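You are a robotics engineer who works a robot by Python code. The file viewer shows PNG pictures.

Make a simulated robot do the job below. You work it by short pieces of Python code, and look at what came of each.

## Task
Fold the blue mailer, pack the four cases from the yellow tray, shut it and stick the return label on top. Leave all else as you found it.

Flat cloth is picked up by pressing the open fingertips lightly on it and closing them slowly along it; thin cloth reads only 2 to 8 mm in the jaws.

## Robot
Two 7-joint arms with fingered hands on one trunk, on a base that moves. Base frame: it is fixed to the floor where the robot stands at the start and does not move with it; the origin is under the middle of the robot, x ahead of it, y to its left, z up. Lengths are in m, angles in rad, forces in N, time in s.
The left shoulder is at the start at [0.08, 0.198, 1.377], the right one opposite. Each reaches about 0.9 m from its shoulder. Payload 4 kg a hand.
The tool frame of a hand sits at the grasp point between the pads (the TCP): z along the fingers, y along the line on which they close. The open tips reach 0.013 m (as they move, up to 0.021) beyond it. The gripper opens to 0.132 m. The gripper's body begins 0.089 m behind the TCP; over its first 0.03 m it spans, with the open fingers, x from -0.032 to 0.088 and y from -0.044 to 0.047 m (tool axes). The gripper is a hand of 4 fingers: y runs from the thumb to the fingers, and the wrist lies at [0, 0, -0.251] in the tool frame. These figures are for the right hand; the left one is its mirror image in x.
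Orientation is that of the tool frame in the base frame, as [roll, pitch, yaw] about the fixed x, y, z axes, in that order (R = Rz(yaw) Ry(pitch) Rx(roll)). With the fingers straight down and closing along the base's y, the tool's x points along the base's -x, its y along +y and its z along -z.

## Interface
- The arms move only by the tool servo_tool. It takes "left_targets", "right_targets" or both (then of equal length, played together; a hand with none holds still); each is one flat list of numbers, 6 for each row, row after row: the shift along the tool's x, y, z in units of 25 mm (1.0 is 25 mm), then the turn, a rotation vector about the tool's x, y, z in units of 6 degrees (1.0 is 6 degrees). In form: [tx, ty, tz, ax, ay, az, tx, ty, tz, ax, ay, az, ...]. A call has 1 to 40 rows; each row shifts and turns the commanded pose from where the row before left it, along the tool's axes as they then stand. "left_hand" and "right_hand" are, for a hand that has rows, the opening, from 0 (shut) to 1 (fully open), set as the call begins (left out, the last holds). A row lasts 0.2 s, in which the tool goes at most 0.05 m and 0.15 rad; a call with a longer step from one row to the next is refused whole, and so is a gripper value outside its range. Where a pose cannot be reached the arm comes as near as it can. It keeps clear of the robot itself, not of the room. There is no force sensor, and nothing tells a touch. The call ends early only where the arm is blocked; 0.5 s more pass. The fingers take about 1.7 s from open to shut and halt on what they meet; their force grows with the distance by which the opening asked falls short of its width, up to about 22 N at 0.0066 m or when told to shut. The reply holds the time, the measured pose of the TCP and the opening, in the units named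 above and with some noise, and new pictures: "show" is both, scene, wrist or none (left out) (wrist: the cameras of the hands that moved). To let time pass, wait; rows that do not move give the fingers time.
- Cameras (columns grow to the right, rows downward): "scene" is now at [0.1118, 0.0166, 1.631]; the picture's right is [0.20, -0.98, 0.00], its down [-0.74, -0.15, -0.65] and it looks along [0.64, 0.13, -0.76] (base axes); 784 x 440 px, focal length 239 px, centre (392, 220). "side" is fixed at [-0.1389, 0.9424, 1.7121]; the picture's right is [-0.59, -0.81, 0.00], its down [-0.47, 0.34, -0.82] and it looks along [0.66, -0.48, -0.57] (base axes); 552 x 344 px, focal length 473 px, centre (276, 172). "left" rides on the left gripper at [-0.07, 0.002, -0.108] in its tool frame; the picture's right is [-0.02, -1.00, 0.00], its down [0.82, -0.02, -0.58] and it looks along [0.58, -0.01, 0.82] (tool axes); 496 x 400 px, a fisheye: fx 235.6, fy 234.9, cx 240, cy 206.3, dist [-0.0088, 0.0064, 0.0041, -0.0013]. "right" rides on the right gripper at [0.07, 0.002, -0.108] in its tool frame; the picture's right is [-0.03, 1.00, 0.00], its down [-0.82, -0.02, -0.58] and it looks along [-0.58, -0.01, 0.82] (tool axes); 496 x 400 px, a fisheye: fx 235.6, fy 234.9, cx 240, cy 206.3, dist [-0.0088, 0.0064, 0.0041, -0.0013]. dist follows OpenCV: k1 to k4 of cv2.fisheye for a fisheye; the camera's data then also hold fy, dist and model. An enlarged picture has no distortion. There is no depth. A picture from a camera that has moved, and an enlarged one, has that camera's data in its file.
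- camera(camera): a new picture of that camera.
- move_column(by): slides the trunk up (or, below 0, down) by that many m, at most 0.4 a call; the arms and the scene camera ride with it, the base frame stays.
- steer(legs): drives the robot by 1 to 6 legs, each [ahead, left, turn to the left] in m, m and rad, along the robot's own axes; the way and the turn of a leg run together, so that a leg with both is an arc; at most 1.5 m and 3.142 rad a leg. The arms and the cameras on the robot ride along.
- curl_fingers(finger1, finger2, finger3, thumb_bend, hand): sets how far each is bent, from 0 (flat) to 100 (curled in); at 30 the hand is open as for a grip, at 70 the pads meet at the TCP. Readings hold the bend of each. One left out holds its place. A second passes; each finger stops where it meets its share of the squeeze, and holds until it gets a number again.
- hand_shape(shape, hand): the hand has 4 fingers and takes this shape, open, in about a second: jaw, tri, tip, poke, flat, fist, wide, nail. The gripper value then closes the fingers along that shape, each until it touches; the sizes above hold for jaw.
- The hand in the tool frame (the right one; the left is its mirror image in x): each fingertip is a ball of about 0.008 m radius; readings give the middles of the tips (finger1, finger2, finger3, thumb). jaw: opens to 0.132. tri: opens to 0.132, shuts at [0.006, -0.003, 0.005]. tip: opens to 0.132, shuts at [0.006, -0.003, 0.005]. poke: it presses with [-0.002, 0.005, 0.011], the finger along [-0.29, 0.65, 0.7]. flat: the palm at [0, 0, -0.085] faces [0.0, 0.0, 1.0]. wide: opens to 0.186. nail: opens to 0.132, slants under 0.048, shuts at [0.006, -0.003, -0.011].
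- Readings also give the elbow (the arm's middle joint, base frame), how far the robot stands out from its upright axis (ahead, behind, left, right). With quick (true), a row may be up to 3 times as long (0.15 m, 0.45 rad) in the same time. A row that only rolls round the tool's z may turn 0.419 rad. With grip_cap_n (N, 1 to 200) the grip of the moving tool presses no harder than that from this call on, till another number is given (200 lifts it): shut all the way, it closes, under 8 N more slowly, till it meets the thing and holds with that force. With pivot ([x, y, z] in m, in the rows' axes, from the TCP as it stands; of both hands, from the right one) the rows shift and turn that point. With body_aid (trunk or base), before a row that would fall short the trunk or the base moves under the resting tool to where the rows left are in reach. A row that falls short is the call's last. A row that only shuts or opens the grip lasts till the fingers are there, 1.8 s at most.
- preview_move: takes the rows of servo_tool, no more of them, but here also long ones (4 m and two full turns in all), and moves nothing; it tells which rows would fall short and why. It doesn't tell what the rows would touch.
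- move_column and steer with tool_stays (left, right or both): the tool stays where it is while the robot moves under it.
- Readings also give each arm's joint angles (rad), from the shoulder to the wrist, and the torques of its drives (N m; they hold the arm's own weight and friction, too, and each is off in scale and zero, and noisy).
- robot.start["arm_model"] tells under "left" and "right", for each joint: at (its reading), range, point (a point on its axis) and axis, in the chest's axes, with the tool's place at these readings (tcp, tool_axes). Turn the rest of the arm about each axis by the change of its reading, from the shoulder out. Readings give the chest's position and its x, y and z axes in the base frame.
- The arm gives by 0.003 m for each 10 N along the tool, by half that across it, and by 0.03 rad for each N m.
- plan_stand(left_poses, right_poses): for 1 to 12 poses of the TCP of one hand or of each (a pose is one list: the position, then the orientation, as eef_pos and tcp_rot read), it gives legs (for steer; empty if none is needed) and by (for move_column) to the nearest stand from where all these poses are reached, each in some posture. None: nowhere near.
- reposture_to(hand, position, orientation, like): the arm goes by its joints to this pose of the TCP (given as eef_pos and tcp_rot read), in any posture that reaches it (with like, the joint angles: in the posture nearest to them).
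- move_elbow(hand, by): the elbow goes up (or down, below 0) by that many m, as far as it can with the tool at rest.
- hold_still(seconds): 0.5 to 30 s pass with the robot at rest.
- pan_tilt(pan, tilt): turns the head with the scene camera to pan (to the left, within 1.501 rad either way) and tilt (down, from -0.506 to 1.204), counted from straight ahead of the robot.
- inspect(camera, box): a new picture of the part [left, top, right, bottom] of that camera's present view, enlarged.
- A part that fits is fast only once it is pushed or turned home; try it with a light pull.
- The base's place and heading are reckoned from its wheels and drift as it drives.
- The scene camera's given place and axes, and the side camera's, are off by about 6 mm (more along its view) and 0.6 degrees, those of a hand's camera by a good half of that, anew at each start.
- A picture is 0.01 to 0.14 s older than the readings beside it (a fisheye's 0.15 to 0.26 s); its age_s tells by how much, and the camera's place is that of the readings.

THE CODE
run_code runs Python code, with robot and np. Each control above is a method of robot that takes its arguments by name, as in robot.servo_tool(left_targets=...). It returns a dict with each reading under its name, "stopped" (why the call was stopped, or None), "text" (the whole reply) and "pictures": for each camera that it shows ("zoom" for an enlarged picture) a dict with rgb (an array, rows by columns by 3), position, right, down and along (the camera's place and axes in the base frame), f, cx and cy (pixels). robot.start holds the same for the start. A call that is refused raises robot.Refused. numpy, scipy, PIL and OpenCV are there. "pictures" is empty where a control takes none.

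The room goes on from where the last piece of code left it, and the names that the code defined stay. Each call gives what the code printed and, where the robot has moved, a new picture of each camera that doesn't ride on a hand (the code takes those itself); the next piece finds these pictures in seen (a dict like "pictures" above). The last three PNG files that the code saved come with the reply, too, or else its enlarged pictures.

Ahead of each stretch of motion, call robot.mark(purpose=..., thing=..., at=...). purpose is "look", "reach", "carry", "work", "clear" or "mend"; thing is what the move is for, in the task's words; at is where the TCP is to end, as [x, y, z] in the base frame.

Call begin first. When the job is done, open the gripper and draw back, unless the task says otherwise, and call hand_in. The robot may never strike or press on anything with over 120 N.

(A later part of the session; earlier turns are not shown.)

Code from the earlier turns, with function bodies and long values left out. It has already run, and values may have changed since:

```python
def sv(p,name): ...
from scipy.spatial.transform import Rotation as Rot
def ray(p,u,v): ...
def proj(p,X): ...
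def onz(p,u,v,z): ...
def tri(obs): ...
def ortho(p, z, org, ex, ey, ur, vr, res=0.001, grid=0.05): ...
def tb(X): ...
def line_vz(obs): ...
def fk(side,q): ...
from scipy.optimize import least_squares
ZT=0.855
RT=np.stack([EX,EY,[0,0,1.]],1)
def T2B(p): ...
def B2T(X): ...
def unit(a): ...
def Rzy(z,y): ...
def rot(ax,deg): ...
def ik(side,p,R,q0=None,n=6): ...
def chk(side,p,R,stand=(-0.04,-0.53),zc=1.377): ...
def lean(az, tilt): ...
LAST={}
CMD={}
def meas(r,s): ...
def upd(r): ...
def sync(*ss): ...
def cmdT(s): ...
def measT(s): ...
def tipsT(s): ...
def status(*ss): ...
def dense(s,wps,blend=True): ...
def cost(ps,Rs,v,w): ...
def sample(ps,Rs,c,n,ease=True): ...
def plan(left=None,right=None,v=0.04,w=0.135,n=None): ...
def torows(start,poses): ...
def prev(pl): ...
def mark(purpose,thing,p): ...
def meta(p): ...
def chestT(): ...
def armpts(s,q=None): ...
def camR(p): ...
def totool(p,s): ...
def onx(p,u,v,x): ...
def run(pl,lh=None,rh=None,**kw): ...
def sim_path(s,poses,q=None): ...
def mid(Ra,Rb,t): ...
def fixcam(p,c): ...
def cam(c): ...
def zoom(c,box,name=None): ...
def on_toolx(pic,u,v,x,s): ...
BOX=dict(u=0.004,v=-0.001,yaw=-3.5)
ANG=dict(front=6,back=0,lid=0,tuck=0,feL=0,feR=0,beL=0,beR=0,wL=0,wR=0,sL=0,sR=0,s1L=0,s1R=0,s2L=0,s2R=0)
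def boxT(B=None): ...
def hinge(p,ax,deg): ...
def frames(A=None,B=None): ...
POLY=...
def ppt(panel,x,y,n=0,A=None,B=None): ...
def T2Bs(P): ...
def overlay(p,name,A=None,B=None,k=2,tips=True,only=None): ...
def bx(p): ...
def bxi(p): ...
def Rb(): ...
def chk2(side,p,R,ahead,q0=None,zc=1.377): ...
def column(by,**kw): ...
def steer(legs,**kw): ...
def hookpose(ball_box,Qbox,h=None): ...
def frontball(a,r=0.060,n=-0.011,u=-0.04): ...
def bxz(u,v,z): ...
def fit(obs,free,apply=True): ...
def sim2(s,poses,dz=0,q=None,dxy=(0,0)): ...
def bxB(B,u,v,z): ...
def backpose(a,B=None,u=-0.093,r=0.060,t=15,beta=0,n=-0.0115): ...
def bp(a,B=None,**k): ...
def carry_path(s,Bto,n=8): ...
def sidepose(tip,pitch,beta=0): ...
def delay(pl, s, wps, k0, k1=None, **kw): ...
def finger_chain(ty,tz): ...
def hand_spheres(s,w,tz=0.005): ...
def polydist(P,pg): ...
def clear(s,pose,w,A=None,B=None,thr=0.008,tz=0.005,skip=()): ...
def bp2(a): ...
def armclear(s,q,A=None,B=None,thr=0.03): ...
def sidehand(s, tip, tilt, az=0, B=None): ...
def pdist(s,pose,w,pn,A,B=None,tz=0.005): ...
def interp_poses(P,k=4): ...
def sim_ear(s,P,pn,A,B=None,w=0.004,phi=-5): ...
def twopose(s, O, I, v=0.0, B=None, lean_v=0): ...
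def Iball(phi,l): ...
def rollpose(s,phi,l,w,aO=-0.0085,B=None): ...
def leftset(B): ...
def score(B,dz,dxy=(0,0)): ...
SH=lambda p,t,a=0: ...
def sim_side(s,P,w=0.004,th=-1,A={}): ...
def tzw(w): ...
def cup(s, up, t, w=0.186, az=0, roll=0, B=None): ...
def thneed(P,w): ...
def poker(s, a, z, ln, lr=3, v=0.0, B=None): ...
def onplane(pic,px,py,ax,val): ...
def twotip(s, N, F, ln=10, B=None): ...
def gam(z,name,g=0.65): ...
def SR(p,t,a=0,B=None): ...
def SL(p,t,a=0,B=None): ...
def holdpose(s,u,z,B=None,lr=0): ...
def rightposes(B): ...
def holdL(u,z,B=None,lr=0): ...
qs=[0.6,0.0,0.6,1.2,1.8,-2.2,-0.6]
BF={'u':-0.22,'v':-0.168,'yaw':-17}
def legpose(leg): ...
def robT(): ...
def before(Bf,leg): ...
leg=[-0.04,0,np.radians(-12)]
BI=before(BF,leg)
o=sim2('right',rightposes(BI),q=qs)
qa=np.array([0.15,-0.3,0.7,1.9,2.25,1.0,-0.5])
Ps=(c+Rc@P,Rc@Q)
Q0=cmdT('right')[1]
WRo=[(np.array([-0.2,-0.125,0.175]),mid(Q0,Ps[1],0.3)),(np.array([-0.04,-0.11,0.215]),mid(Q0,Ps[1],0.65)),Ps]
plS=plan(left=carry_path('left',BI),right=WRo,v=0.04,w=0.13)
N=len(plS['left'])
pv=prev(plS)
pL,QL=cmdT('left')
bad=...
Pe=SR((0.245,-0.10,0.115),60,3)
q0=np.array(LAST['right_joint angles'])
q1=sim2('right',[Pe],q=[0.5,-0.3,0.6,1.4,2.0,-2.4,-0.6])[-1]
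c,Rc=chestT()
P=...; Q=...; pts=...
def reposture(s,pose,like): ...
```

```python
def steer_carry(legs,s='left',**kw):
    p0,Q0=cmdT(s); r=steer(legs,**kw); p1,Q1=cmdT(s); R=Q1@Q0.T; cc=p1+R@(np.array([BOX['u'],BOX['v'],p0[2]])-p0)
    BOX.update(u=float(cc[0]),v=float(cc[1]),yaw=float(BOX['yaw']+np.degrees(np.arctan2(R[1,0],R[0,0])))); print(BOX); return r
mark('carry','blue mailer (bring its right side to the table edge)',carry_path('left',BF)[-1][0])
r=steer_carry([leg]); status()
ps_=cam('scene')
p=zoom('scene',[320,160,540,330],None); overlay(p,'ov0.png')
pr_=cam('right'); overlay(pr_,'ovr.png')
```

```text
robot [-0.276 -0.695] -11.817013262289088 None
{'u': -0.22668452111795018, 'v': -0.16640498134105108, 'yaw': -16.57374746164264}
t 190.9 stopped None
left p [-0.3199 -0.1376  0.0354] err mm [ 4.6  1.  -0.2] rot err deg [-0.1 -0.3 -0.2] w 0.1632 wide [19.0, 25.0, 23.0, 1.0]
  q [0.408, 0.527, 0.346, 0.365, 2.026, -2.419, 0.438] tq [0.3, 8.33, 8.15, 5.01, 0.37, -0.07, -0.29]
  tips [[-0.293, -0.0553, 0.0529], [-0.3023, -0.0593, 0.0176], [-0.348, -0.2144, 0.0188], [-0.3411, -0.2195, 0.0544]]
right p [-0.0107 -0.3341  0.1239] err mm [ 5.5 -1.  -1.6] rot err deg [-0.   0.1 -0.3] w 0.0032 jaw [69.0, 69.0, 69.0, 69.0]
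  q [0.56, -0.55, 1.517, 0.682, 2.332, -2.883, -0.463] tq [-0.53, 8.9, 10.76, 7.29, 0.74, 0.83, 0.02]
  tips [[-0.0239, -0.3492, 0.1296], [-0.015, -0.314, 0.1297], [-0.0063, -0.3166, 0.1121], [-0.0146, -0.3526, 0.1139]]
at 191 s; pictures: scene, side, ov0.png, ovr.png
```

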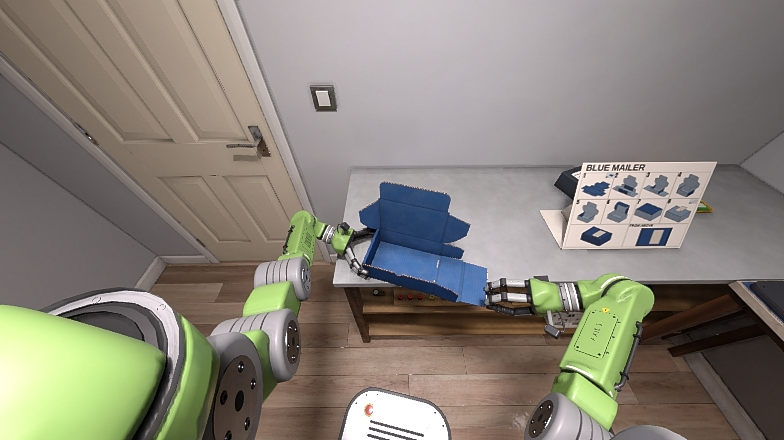

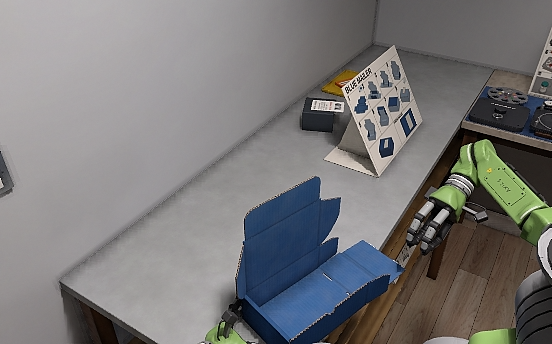

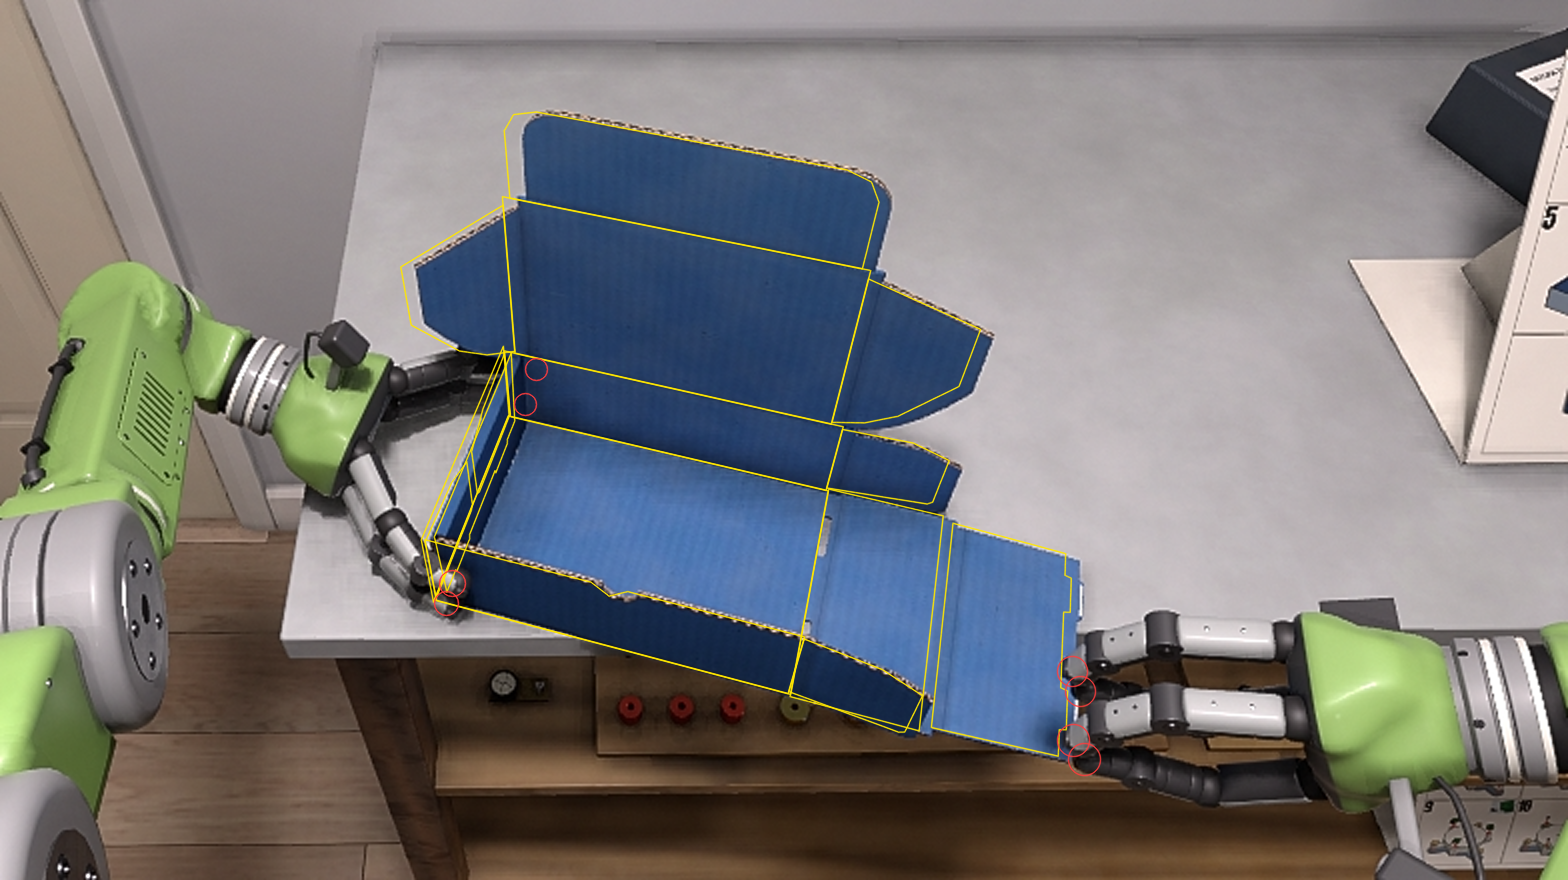

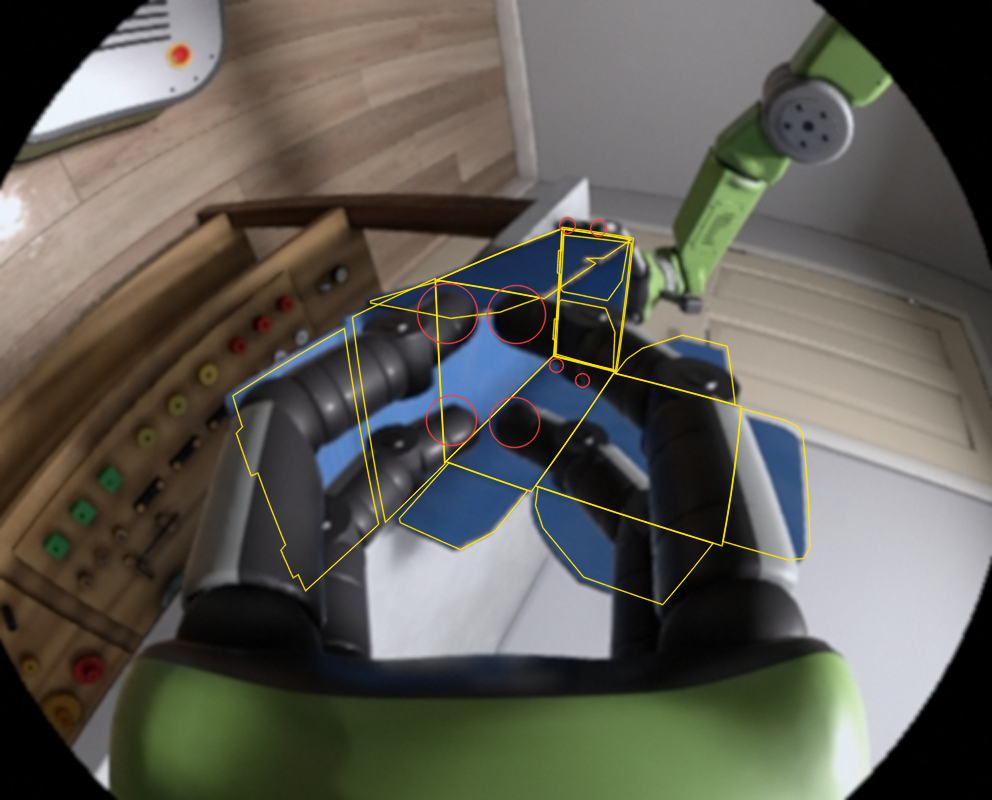

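```python
for s,d in(('left',[0.0051,0.0015,0]),('right',[0.0045,-0.0003,0])):
    pc,Qc=cmdT(s); CMD[s]=(T2B(pc+d),RT@rot([0,0,1],-0.25)@Qc)
obs=[(p,519/2,198/2,'lid',-0.1055,0.297),(p,885/2,273/2,'lid',0.1055,0.297),(p,993/2,335/2,'wR',0.171,0.268),(p,622/2,598/2,'front',0,-0.1395),(p,1079/2,560/2,'s2R',0.2713,0.0695),(p,1069/2,760/2,'s2R',0.2713,-0.0695),(p,961/2,467/2,'beR',0.183,0.132),(p,415/2,267/2,'wL',-0.171,0.268),(p,930/2,699/2,'feR',0.183,-0.132)]
fit(obs,['u','v','yaw','lid','wL','wR','beR','feR'])
BOX['u']-=0.002   # known scene-camera bias
print([bxi(t).round(3) for t in tipsT('left')])
pL,QL=cmdT('left'); Qh=holdL(-0.065,0.1)[1]
AR={'front':82,'back':82}
WLo=[(pL+Rb()@[-0.004,0,0.002],QL),(pL+Rb()@[-0.032,0,0.012],QL),(bx([-0.15,-0.015,0.075]),mid(QL,Qh,0.12)),(bx([-0.125,-0.035,0.135]),mid(QL,holdL(0,0,lr=10)[1],0.45)),(bx([-0.075,-0.02,0.135]),mid(QL,holdL(0,0,lr=8)[1],0.85)),holdL(-0.062,0.10,lr=3),holdL(-0.062,0.03)]
plL=plan(left=WLo,v=0.035); print(len(plL['left']),prev(plL))
for ps in plL['left']: print(bxi(ps[0]).round(3),'wide',clear('left',ps,0.186,AR,thr=0.008,tz=-0.013),' jaw',clear('left',ps,0.08,AR,thr=0.008))
```

```text
{'u': -219.3, 'v': -167.3, 'yaw': -17.2, 'lid': 0.0, 'wL': 42.1, 'wR': 1.2, 'beR': -3.2, 'feR': -6.1} res mm [-1.4 -1.   0.1  0.3  1.   0.1 -1.3 -0.9 -0.7 -0.9  0.1  1.   0.4  0.  -0.   0.   1.9  0.5]
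[array([-0.102,  0.086,  0.045]), array([-0.109,  0.079,  0.01 ]), array([-0.107, -0.083,  0.011]), array([-0.099, -0.085,  0.046])]
14 every row is in reach
left fingertips at the last pose, as now bent (base frame): [[0.459, 0.534, 0.889], [0.45, 0.57, 0.886], [0.289, 0.557, 0.887], [0.29, 0.52, 0.891]]
[-0.12  -0.     0.034] wide {}  jaw {'feL': ('cam-f2', -8), 'beL': ('cam+f2', -8), 'sL': ('cam+f2', -8), 's2L': ('cam-tip', -7)}
[-0.141 -0.007  0.055] wide {}  jaw {'feL': ('cam-tip', 5), 'beL': ('cam+tip', 7), 'sL': ('cam-tip', 4)}
[-0.148 -0.017  0.08 ] wide {}  jaw {}
[-0.14  -0.023  0.099] wide {'wL': ('cam+tip', 3)}  jaw {}
[-0.132 -0.029  0.117] wide {'wL': ('cam+f1', -9)}  jaw {}
[-0.125 -0.035  0.135] wide {'wL': ('far+tip', -2)}  jaw {}
[-0.112 -0.031  0.135] wide {'wL': ('far+f1', -10)}  jaw {}
[-0.099 -0.027  0.135] wide {'wL': ('far+tip', -3)}  jaw {}
[-0.086 -0.023  0.135] wide {'wL': ('far+tip', 5)}  jaw {}
[-0.074 -0.019  0.132] wide {}  jaw {}
[-0.066 -0.006  0.104] wide {'lid': ('far+tip', -8)}  jaw {}
[-0.062 -0.     0.074] wide {'front': ('far-tip', 8), 'lid': ('far+f2', -8)}  jaw {}
[-0.062 -0.     0.04 ] wide {'front': ('far-f1', -2), 'back': ('far+f2', -1), 'lid': ('cam+f1', -9)}  jaw {}
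[-0.062 -0.     0.022] wide {'front': ('far-f1', -10), 'back': ('far+f1', -10), 'lid': ('cam+f1', -6)}  jaw {}
at 191 s; pictures: scene, side
```

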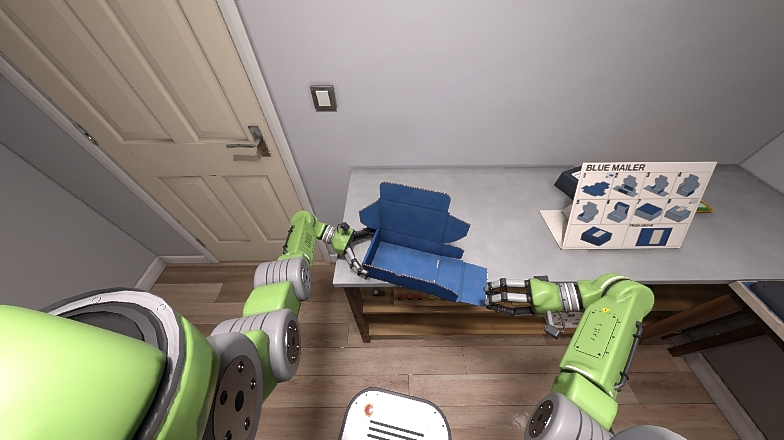

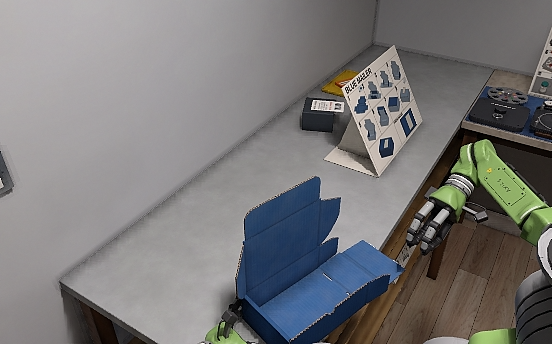

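```python
P1=(pL+Rb()@[-0.004,0,0.001],QL); P2=(pL+Rb()@[-0.045,-0.002,0.012],QL)
mark('clear','blue mailer (left end)',P2[0])
r=run({'left':[(pL,QL),P1,((P1[0]+P2[0])/2,QL),P2]},lh=1.0)
WLo=[(bx([-0.165,-0.02,0.08]),mid(QL,Qh,0.12)),(bx([-0.135,-0.04,0.135]),mid(QL,holdL(0,0,lr=10)[1],0.45)),(bx([-0.078,-0.022,0.135]),mid(QL,holdL(0,0,lr=8)[1],0.85)),holdL(-0.062,0.105,lr=3),holdL(-0.062,0.045)]
plL=plan(left=WLo,v=0.035)
delay(plL,'right',[SR((0.225,-0.128,0.065),60,2),SR((0.195,-0.13,0.042),60,2)],2,10)
print(len(plL['left']),prev(plL))
for ps in plL['right'][2:10]: print(clear('right',ps,0.004,AR,thr=0.012),end=' ')
mark('reach','blue mailer (hold its floor)',holdL(-0.062,0.02)[0])
r=run(plL,lh=0.43); status()
print(LAST['left_fingertips'])
ANG.update(AR)
p=zoom('scene',[330,165,520,320],None); overlay(p,'ov0.png')
pl_=cam('left'); overlay(pl_,'ovl.png')
```

```text
13 every row is in reach
left fingertips at the last pose, as now bent (base frame): [[0.474, 0.536, 0.913], [0.472, 0.572, 0.913], [0.27, 0.556, 0.913], [0.273, 0.519, 0.915]]
right fingertips at the last pose, as now bent (base frame): [[0.245, 0.283, 0.914], [0.281, 0.287, 0.914], [0.282, 0.277, 0.896], [0.245, 0.273, 0.897]]
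{} {} {} {} {} {} {} {} STOPPED stopped in row 13 (left hand): the arm was blocked; the commanded pose is now the measured one
t 197.9 stopped stopped in row 13 (left hand): the arm was blocked; the commanded pose is now the measured one
left p [-0.2785 -0.1416  0.1046] err mm [0. 0. 0.] rot err deg [0. 0. 0.] w 0.0878 wide [43.0, 44.0, 44.0, 44.0]
  q [-0.15, -0.098, 1.248, 0.826, 0.962, -2.433, 1.012] tq [-0.22, 4.82, 8.69, 5.07, 0.3, 0.01, -0.14]
  tips [[-0.2466, -0.0958, 0.1047], [-0.2809, -0.0868, 0.1015], [-0.3096, -0.1857, 0.0942], [-0.2756, -0.1962, 0.0951]]
right p [-0.068  -0.3517  0.053 ] err mm [0. 0. 0.] rot err deg [0. 0. 0.] w 0.0032 jaw [69.0, 69.0, 69.0, 69.0]
  q [0.473, -0.66, 1.236, 0.988, 1.983, -2.496, -0.812] tq [-0.15, 5.79, 9.91, 7.75, 0.85, 0.55, 0.04]
  tips [[-0.0817, -0.3664, 0.0587], [-0.0719, -0.3315, 0.0586], [-0.0632, -0.3344, 0.0411], [-0.0723, -0.3702, 0.0432]]
[[-0.0174, 0.0528, 0.0045], [0.0181, 0.0515, 0.0065], [0.0175, -0.0518, 0.0059], [-0.0181, -0.0521, 0.0061]]
at 198 s; pictures: scene, side, ov0.png, ovl.png
```

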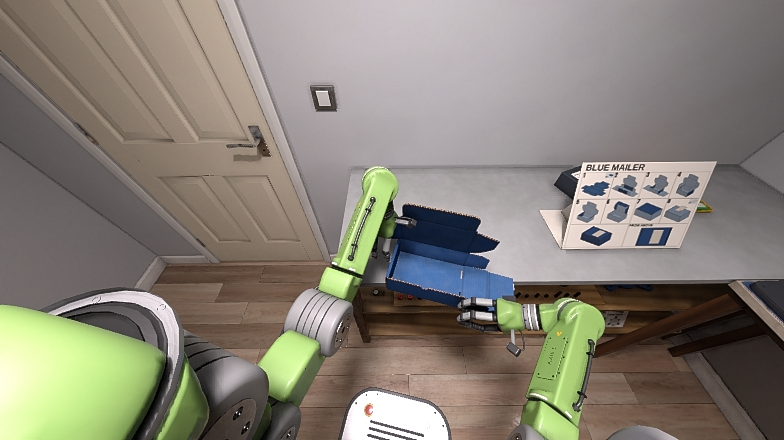

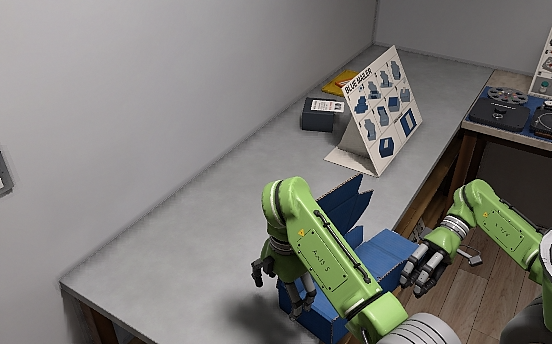

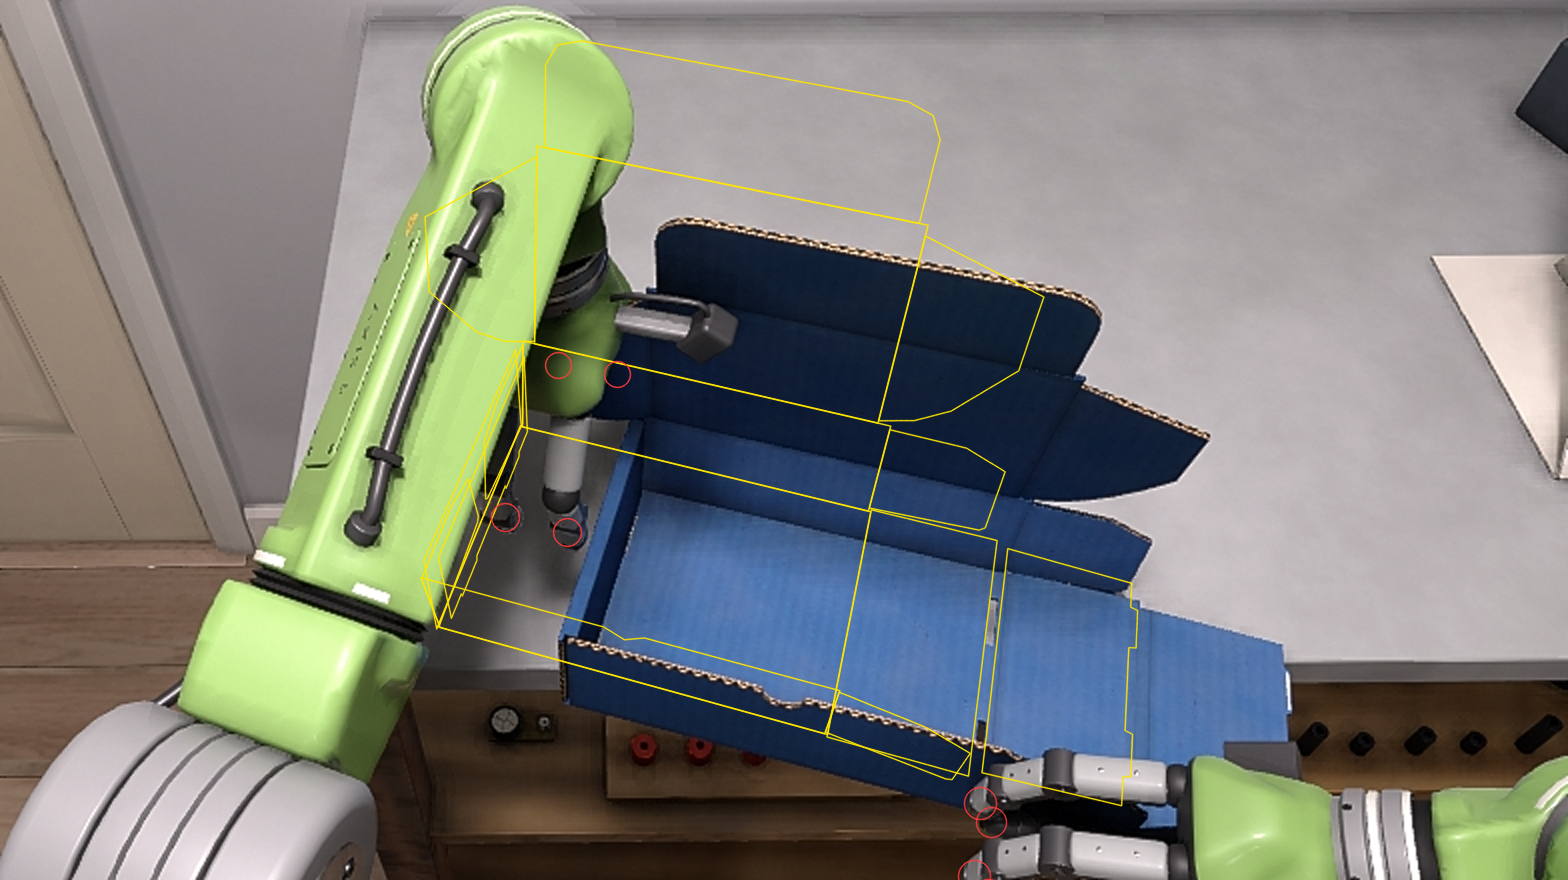

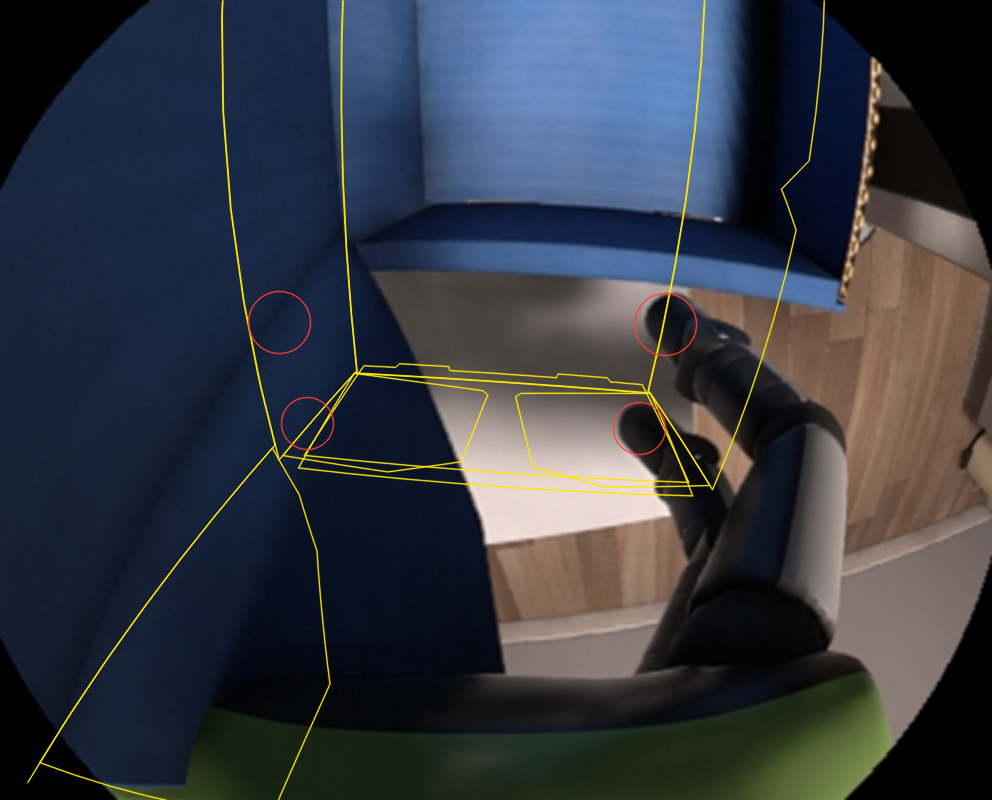

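```python
BOX.update(u=-0.14,v=-0.21)
obs=[(p,568/2,638/2,'front',-0.113,-0.1505),(p,785/2,705/2,'front',0,-0.1395),(p,648/2,290/2,'lid',-0.1055,0.297),(p,1084/2,378/2,'lid',0.1055,0.297),(p,1209/2,436/2,'wR',0.171,0.268),(p,680/2,220/2,'tuck',-0.082,0.367),(p,1075/2,293/2,'tuck',0.082,0.367),(p,1283/2,645/2,'s2R',0.2713,0.0695),(p,1151/2,541/2,'beR',0.183,0.132),(p,643/2,492/2,'base',-0.1062,0.0735),(p,1033/2,500/2,'back',0.113,0.151),(p,993/2,600/2,'base',0.1083,0.0545)]
fit(obs,['u','v','yaw','front','back','lid','tuck','wR','beR'])
BOX['u']-=0.002
pl_=cam('left')
fit([(pl_,485/2,545/2,'wL',-0.171,0.215),(pl_,503/2,670/2,'wL',(-0.171,0.215),(-0.171,0.268)),(pl_,425/2,365/2,'wL',(-0.143,0.174),(-0.171,0.215))],['wL'])
print('left tips',[bxi(t).round(3) for t in tipsT('left')]); print('right tips',[bxi(t).round(3) for t in tipsT('right')])
print(clear('left',measT('left'),0.088,thr=0.02)); print(clear('right',measT('right'),0.004,thr=0.02))
p=zoom('scene',[330,175,540,345],None); overlay(p,'ov0.png')
overlay(pl_,'ovl.png'); pr_=cam('right'); overlay(pr_,'ovr.png')
def com():
    F=frames(); m=0;c=0
    for k,pg in POLY.items():
        P=np.array(pg); x,y=P.T; x2,y2_=np.roll(x,-1),np.roll(y,-1); cr=x*y2_-x2*y; A=cr.sum()/2; cx=((x+x2)*cr).sum()/6/A; cy=((y+y2_)*cr).sum()/6/A
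        m+=abs(A); c=c+abs(A)*(F[k]@[cx,cy,0,1])[:3]
    return c/m
print('com',com())
```

```text
{'u': -147.0, 'v': -214.5, 'yaw': -15.9, 'front': 92.2, 'back': 88.6, 'lid': 12.8, 'tuck': 1.2, 'wR': 0.8, 'beR': -3.5} res mm [ 0.   0.5 -1.7 -0.9 -1.3 -0.3  0.9  0.1  1.2  0.1  5.7  0.8 -1.5  0.6 -2.1 -0.5 -0.   0.   1.1  0.8 -0.7  0.  -1.7  0.1]
{'wL': 32.7} res mm [-0.5 -3.7 -1.   3.4]
left tips [array([-0.126,  0.087,  0.097]), array([-0.162,  0.087,  0.093]), array([-0.162, -0.016,  0.086]), array([-0.127, -0.017,  0.087])]
right tips [array([ 0.106, -0.128,  0.051]), array([ 0.106, -0.091,  0.051]), array([ 0.115, -0.092,  0.033]), array([ 0.116, -0.129,  0.035])]
{'back': ('cam+tip', 17), 'lid': ('camera', 4), 'tuck': ('camera', 4), 'feL': ('cam-tip', 17), 'beL': ('cam+tip', 19), 'wL': ('body', -14), 'sL': ('cam-tip', 7), 's2L': ('cam-tip', 14)}
{'front': ('far-tip', 8), 'feR': ('far-f0', -3)}
com [-0.1334 -0.2009  0.0759]
at 198 s; pictures: ov0.png, ovl.png, ovr.png
```

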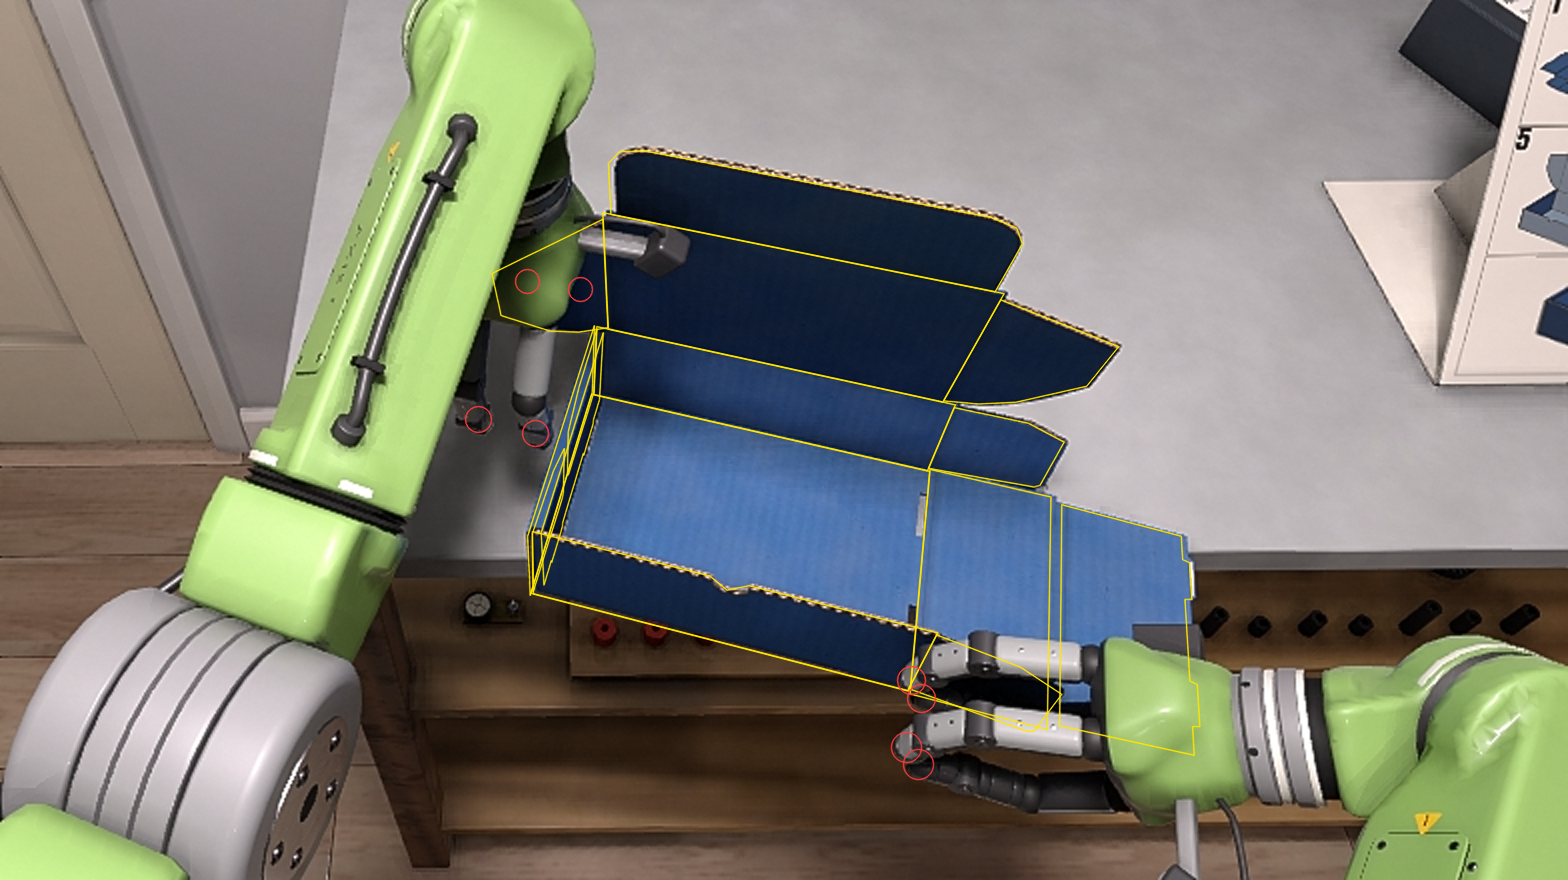

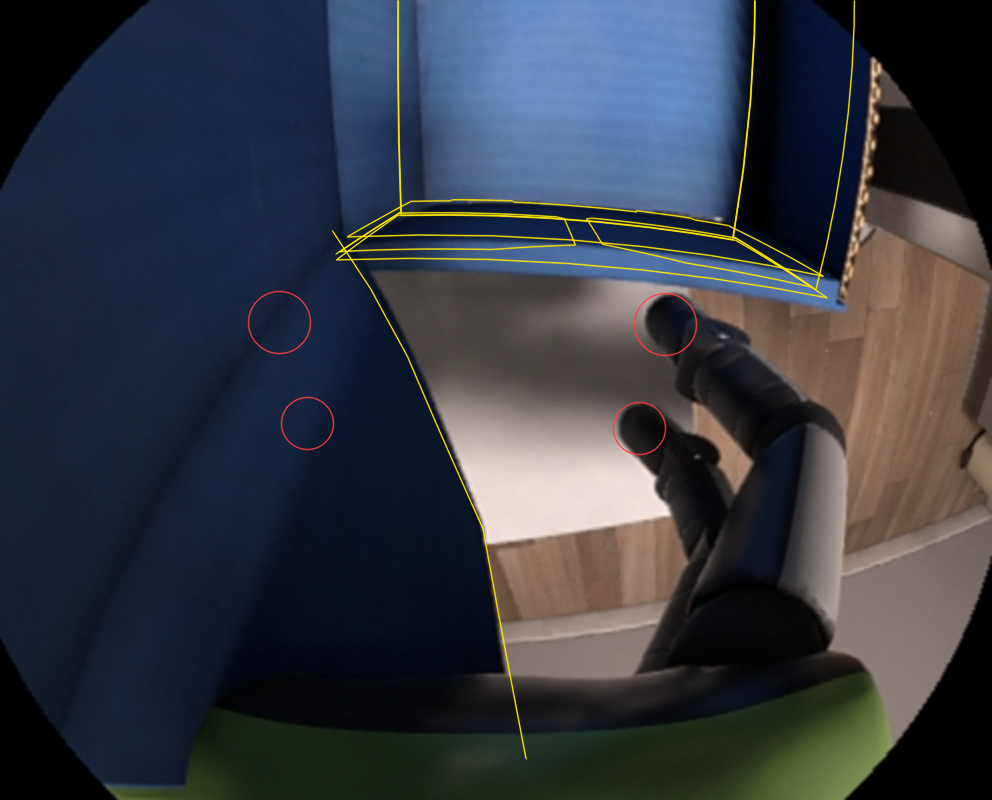

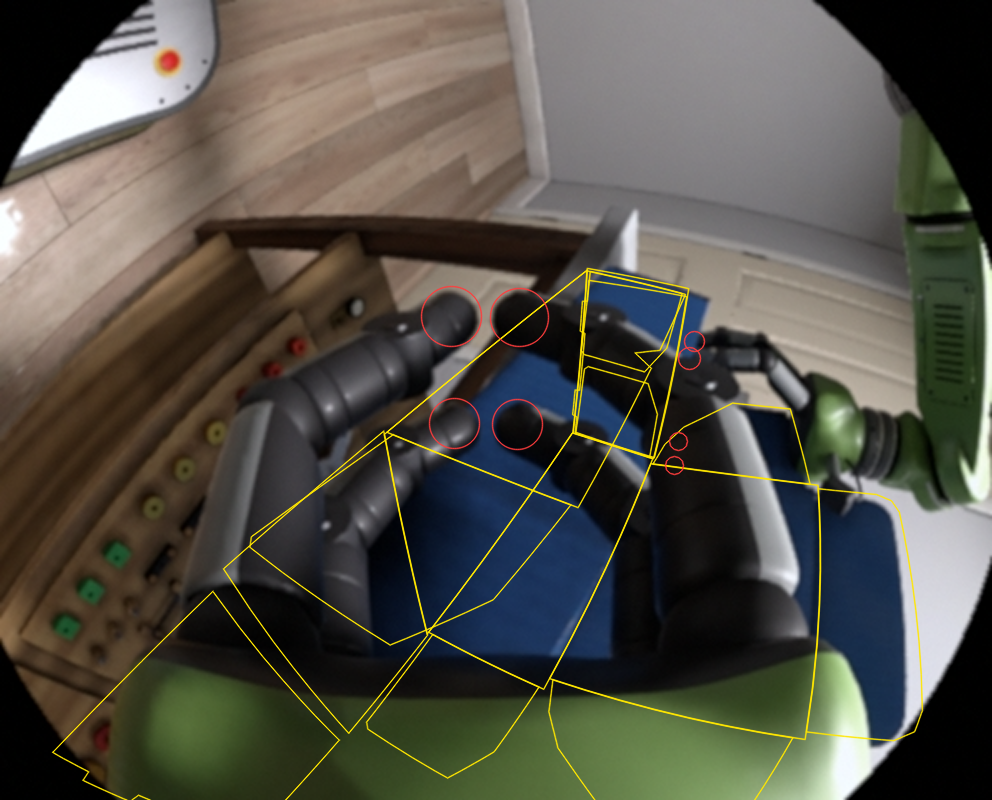

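```python
_boxT0=boxT
def boxT(B=None):
    B=B or BOX; M=_boxT0({k:B[k] for k in('u','v','yaw')})
    if 'dz' in B or 'rx' in B or 'ry' in B:
        M=M.copy(); M[:3,:3]=M[:3,:3]@rot([1,0,0],B.get('rx',0))@rot([0,1,0],B.get('ry',0)); M[2,3]+=B.get('dz',0)
    return M
def fit6(obs,free):
    def unpack(x):
        B=dict(BOX);A={}
        for k,val in zip(free,x):
            if k in('u','v','dz'): B[k]=val/1000
            elif k in('yaw','rx','ry'): B[k]=val
            else: A[k]=val
        return A,B
    def f(x):
        A,B=unpack(x); F=frames(A,B); o=[]
        for p,px,py,pn,a,b in obs:
            if np.ndim(a)==0:
                X=T2B((F[pn]@[a,b,0,1])[:3]); c,d=ray(p,px,py); d=unit(d); e=(X-c)-((X-c)@d)*d; o+=[e@p['right']*1000,e@p['down']*1000]
            else:
                X=T2B((F[pn]@[a[0],a[1],0,1])[:3]); Y=T2B((F[pn]@[b[0],b[1],0,1])[:3]); c,d=ray(p,px,py); n=unit(np.cross(d,Y-X)); o.append(n@(X-c)*1000)
        return np.array(o)
    x0=[BOX.get(k,0)*1000 if k in('u','v','dz') else BOX.get(k,0) if k in('yaw','rx','ry') else ANG[k] for k in free]
    r=least_squares(f,x0); print(dict(zip(free,r.x.round(1).tolist())),'res',r.fun.round(1)); return unpack(r.x)
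obs=[(p,533/2,531/2,'front',-0.113,-0.1505),(p,533/2,594/2,'base',-0.1155,-0.0765),(p,727/2,589/2,'front',0,-0.1395),(p,606/2,213/2,'lid',-0.1055,0.297),(p,1005/2,293/2,'lid',0.1055,0.297),(p,1119/2,347/2,'wR',0.171,0.268),(p,1187/2,536/2,'s2R',0.2713,0.0695),(p,1066/2,441/2,'beR',0.183,0.132),(p,600/2,396/2,'base',-0.1062,0.0735),
(pl_,425/2,203/2,'base',-0.1062,0.0735),(pl_,846/2,311/2,'sL',-0.1915,-0.0765),(pl_,877/2,60/2,'front',(-0.113,-0.1505),(0.113,-0.1505)),(pl_,329/2,50/2,'back',(-0.113,0.151),(0.113,0.151)),(pl_,419/2,50/2,'base',(-0.1,0.0735),(0.1,0.0735)),(pl_,722/2,220/2,'base',-0.1062,-0.0545),
(pr_,710/2,298/2,'sL',-0.1915,-0.0765),(pr_,875/2,500/2,'tuck',-0.095,0.362),(pr_,880/2,742/2,'tuck',0.095,0.362)]
A6,B6=fit6(obs,['u','v','yaw','dz','rx','ry','front','back','lid','tuck','beR'])
overlay(pl_,'ovl.png',A6,B6); overlay(pr_,'ovr.png',A6,B6)
ps=zoom('side',[230,150,480,344],None); overlay(ps,'ovs.png',A6,B6)
```

```text
{'u': -149.1, 'v': -218.5, 'yaw': -14.8, 'dz': 5.2, 'rx': -6.2, 'ry': 0.2, 'front': 86.3, 'back': 89.2, 'lid': 19.0, 'tuck': -7.9, 'beR': -2.2} res [ 0.3 -1.2 -2.3  0.   3.3 -2.  -1.3  2.2 -0.7  0.1 -1.  -1.8 -4.7  1.  -2.7  0.1 -0.4  7.6 -2.7 -2.7 -0.2 -2.1  3.8 -2.1 -2.  -2.2 -1.3 -2.8 -0.8  4.9  6.9
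  6.2 -2. ]
at 198 s; pictures: ovl.png, ovr.png, ovs.png
```

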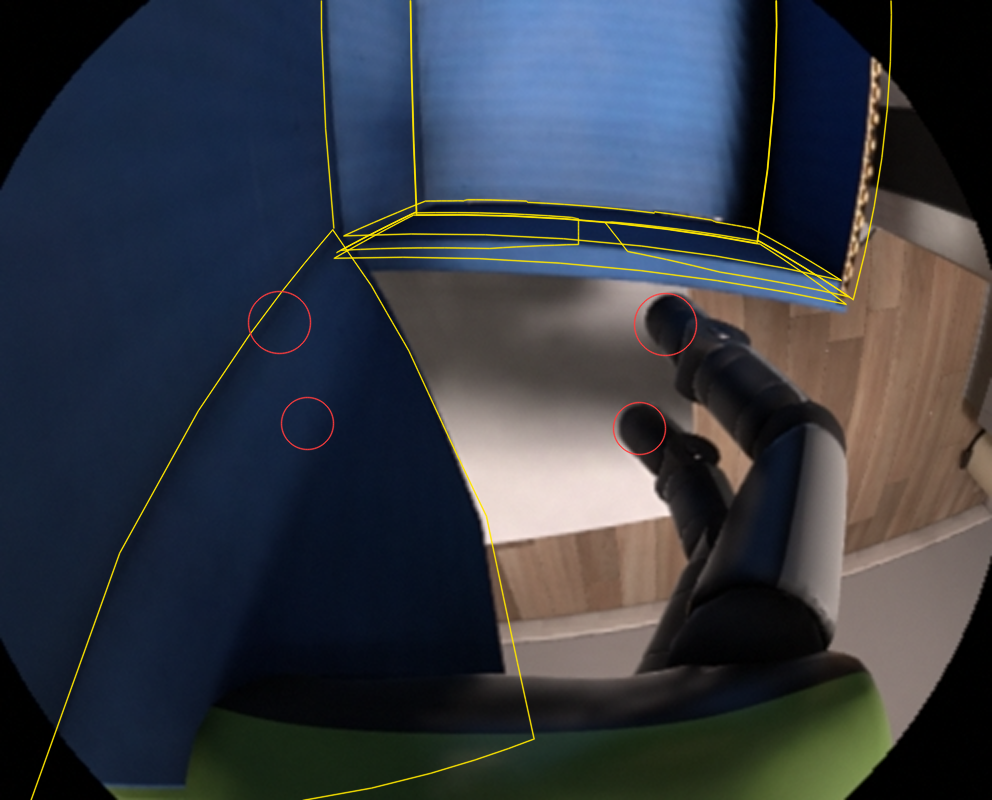

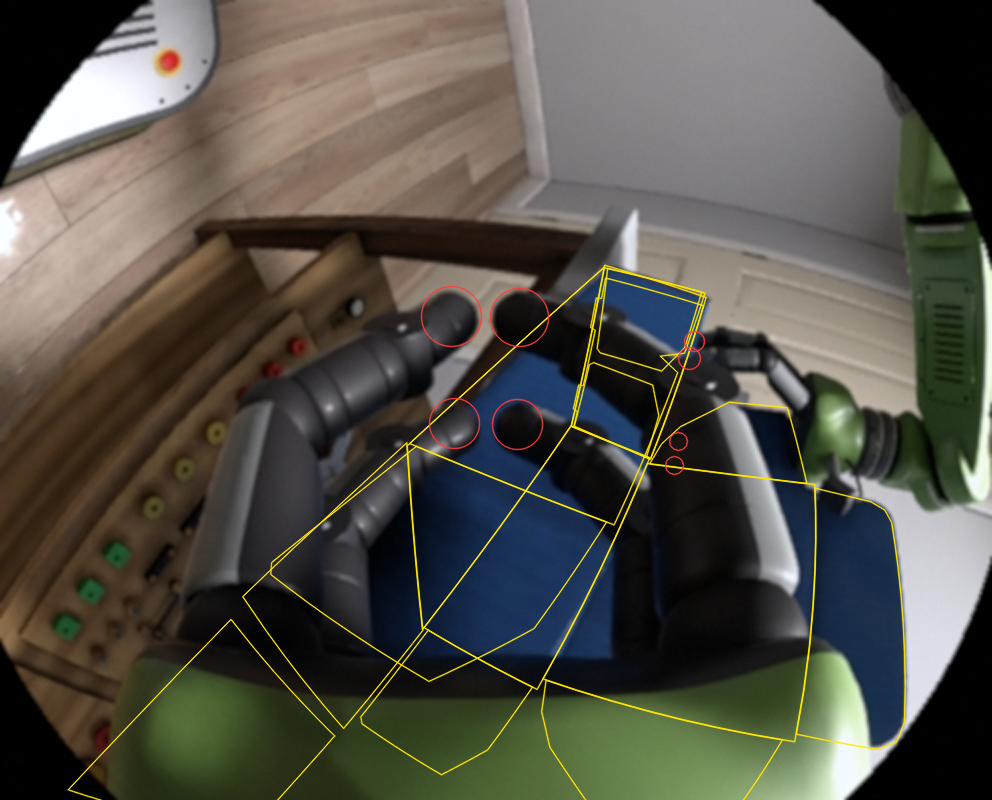

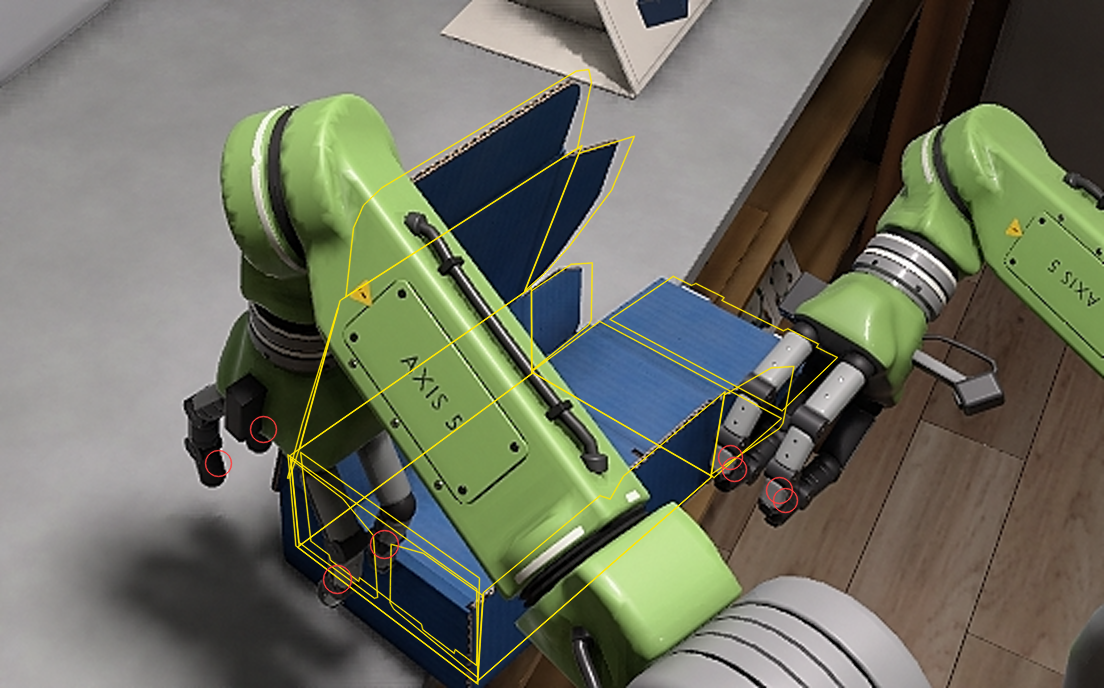

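```python
BOX.update(u=-0.149,v=-0.2165,yaw=-15.0); ANG.update(front=87,back=88,lid=12,tuck=0,wL=33)
pR,QR=cmdT('right'); pL,QL=cmdT('left')
PRn=(pR+Rb()@[-0.012,0.034,0.0],rot([0,0,1],-7)@QR)
PLn=(pL+Rb()@[-0.004,0.014,0.036],QL)
N=10
pl={'right':[(pR+(PRn[0]-pR)*f,mid(QR,PRn[1],f)) for f in np.clip(np.arange(1,N+1)/6,0,1)],'left':[(pL+(PLn[0]-pL)*f,QL) for f in np.clip((np.arange(1,N+1)-2)/8,0,1)]}
print(prev(pl))
mark('mend','blue mailer (ease it back from the table edge)',PLn[0])
r=run(pl); status()
p=zoom('scene',[330,165,540,335],None); overlay(p,'ov0.png')
pl_=cam('left'); overlay(pl_,'ovl.png'); pr_=cam('right'); overlay(pr_,'ovr.png')
```

```text
every row is in reach
left fingertips at the last pose, as now bent (base frame): [[0.446, 0.54, 0.993], [0.443, 0.576, 0.991], [0.341, 0.568, 0.984], [0.343, 0.532, 0.985]]
right fingertips at the last pose, as now bent (base frame): [[0.278, 0.302, 0.914], [0.314, 0.301, 0.913], [0.314, 0.291, 0.896], [0.277, 0.292, 0.897]]
t 201.3 stopped None
left p [-0.2799 -0.1282  0.1386] err mm [-1.2 -1.2 -2. ] rot err deg [-0.5  0.2 -0.2] w 0.0884 wide [43.0, 44.0, 44.0, 44.0]
  q [-0.136, -0.017, 1.319, 0.705, 1.025, -2.515, 1.059] tq [0.19, 7.33, 11.42, 6.44, 0.11, -0.05, -0.13]
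  tips [[-0.248, -0.0834, 0.1377], [-0.2821, -0.0734, 0.1351], [-0.3112, -0.1724, 0.1287], [-0.2772, -0.1829, 0.1295]]
right p [-0.0723 -0.3146  0.0539] err mm [-1.5  1.2  0.9] rot err deg [0.1 0.3 0.3] w 0.0032 jaw [69.0, 69.0, 69.0, 69.0]
  q [0.421, -0.62, 1.157, 1.054, 1.852, -2.255, -0.86] tq [-0.33, 6.29, 9.39, 7.65, 0.9, 0.61, 0.01]
  tips [[-0.0875, -0.3276, 0.0597], [-0.0737, -0.294, 0.0595], [-0.0656, -0.2979, 0.042], [-0.0788, -0.3324, 0.0441]]
at 201 s; pictures: scene, side, ov0.png, ovl.png, ovr.png
```

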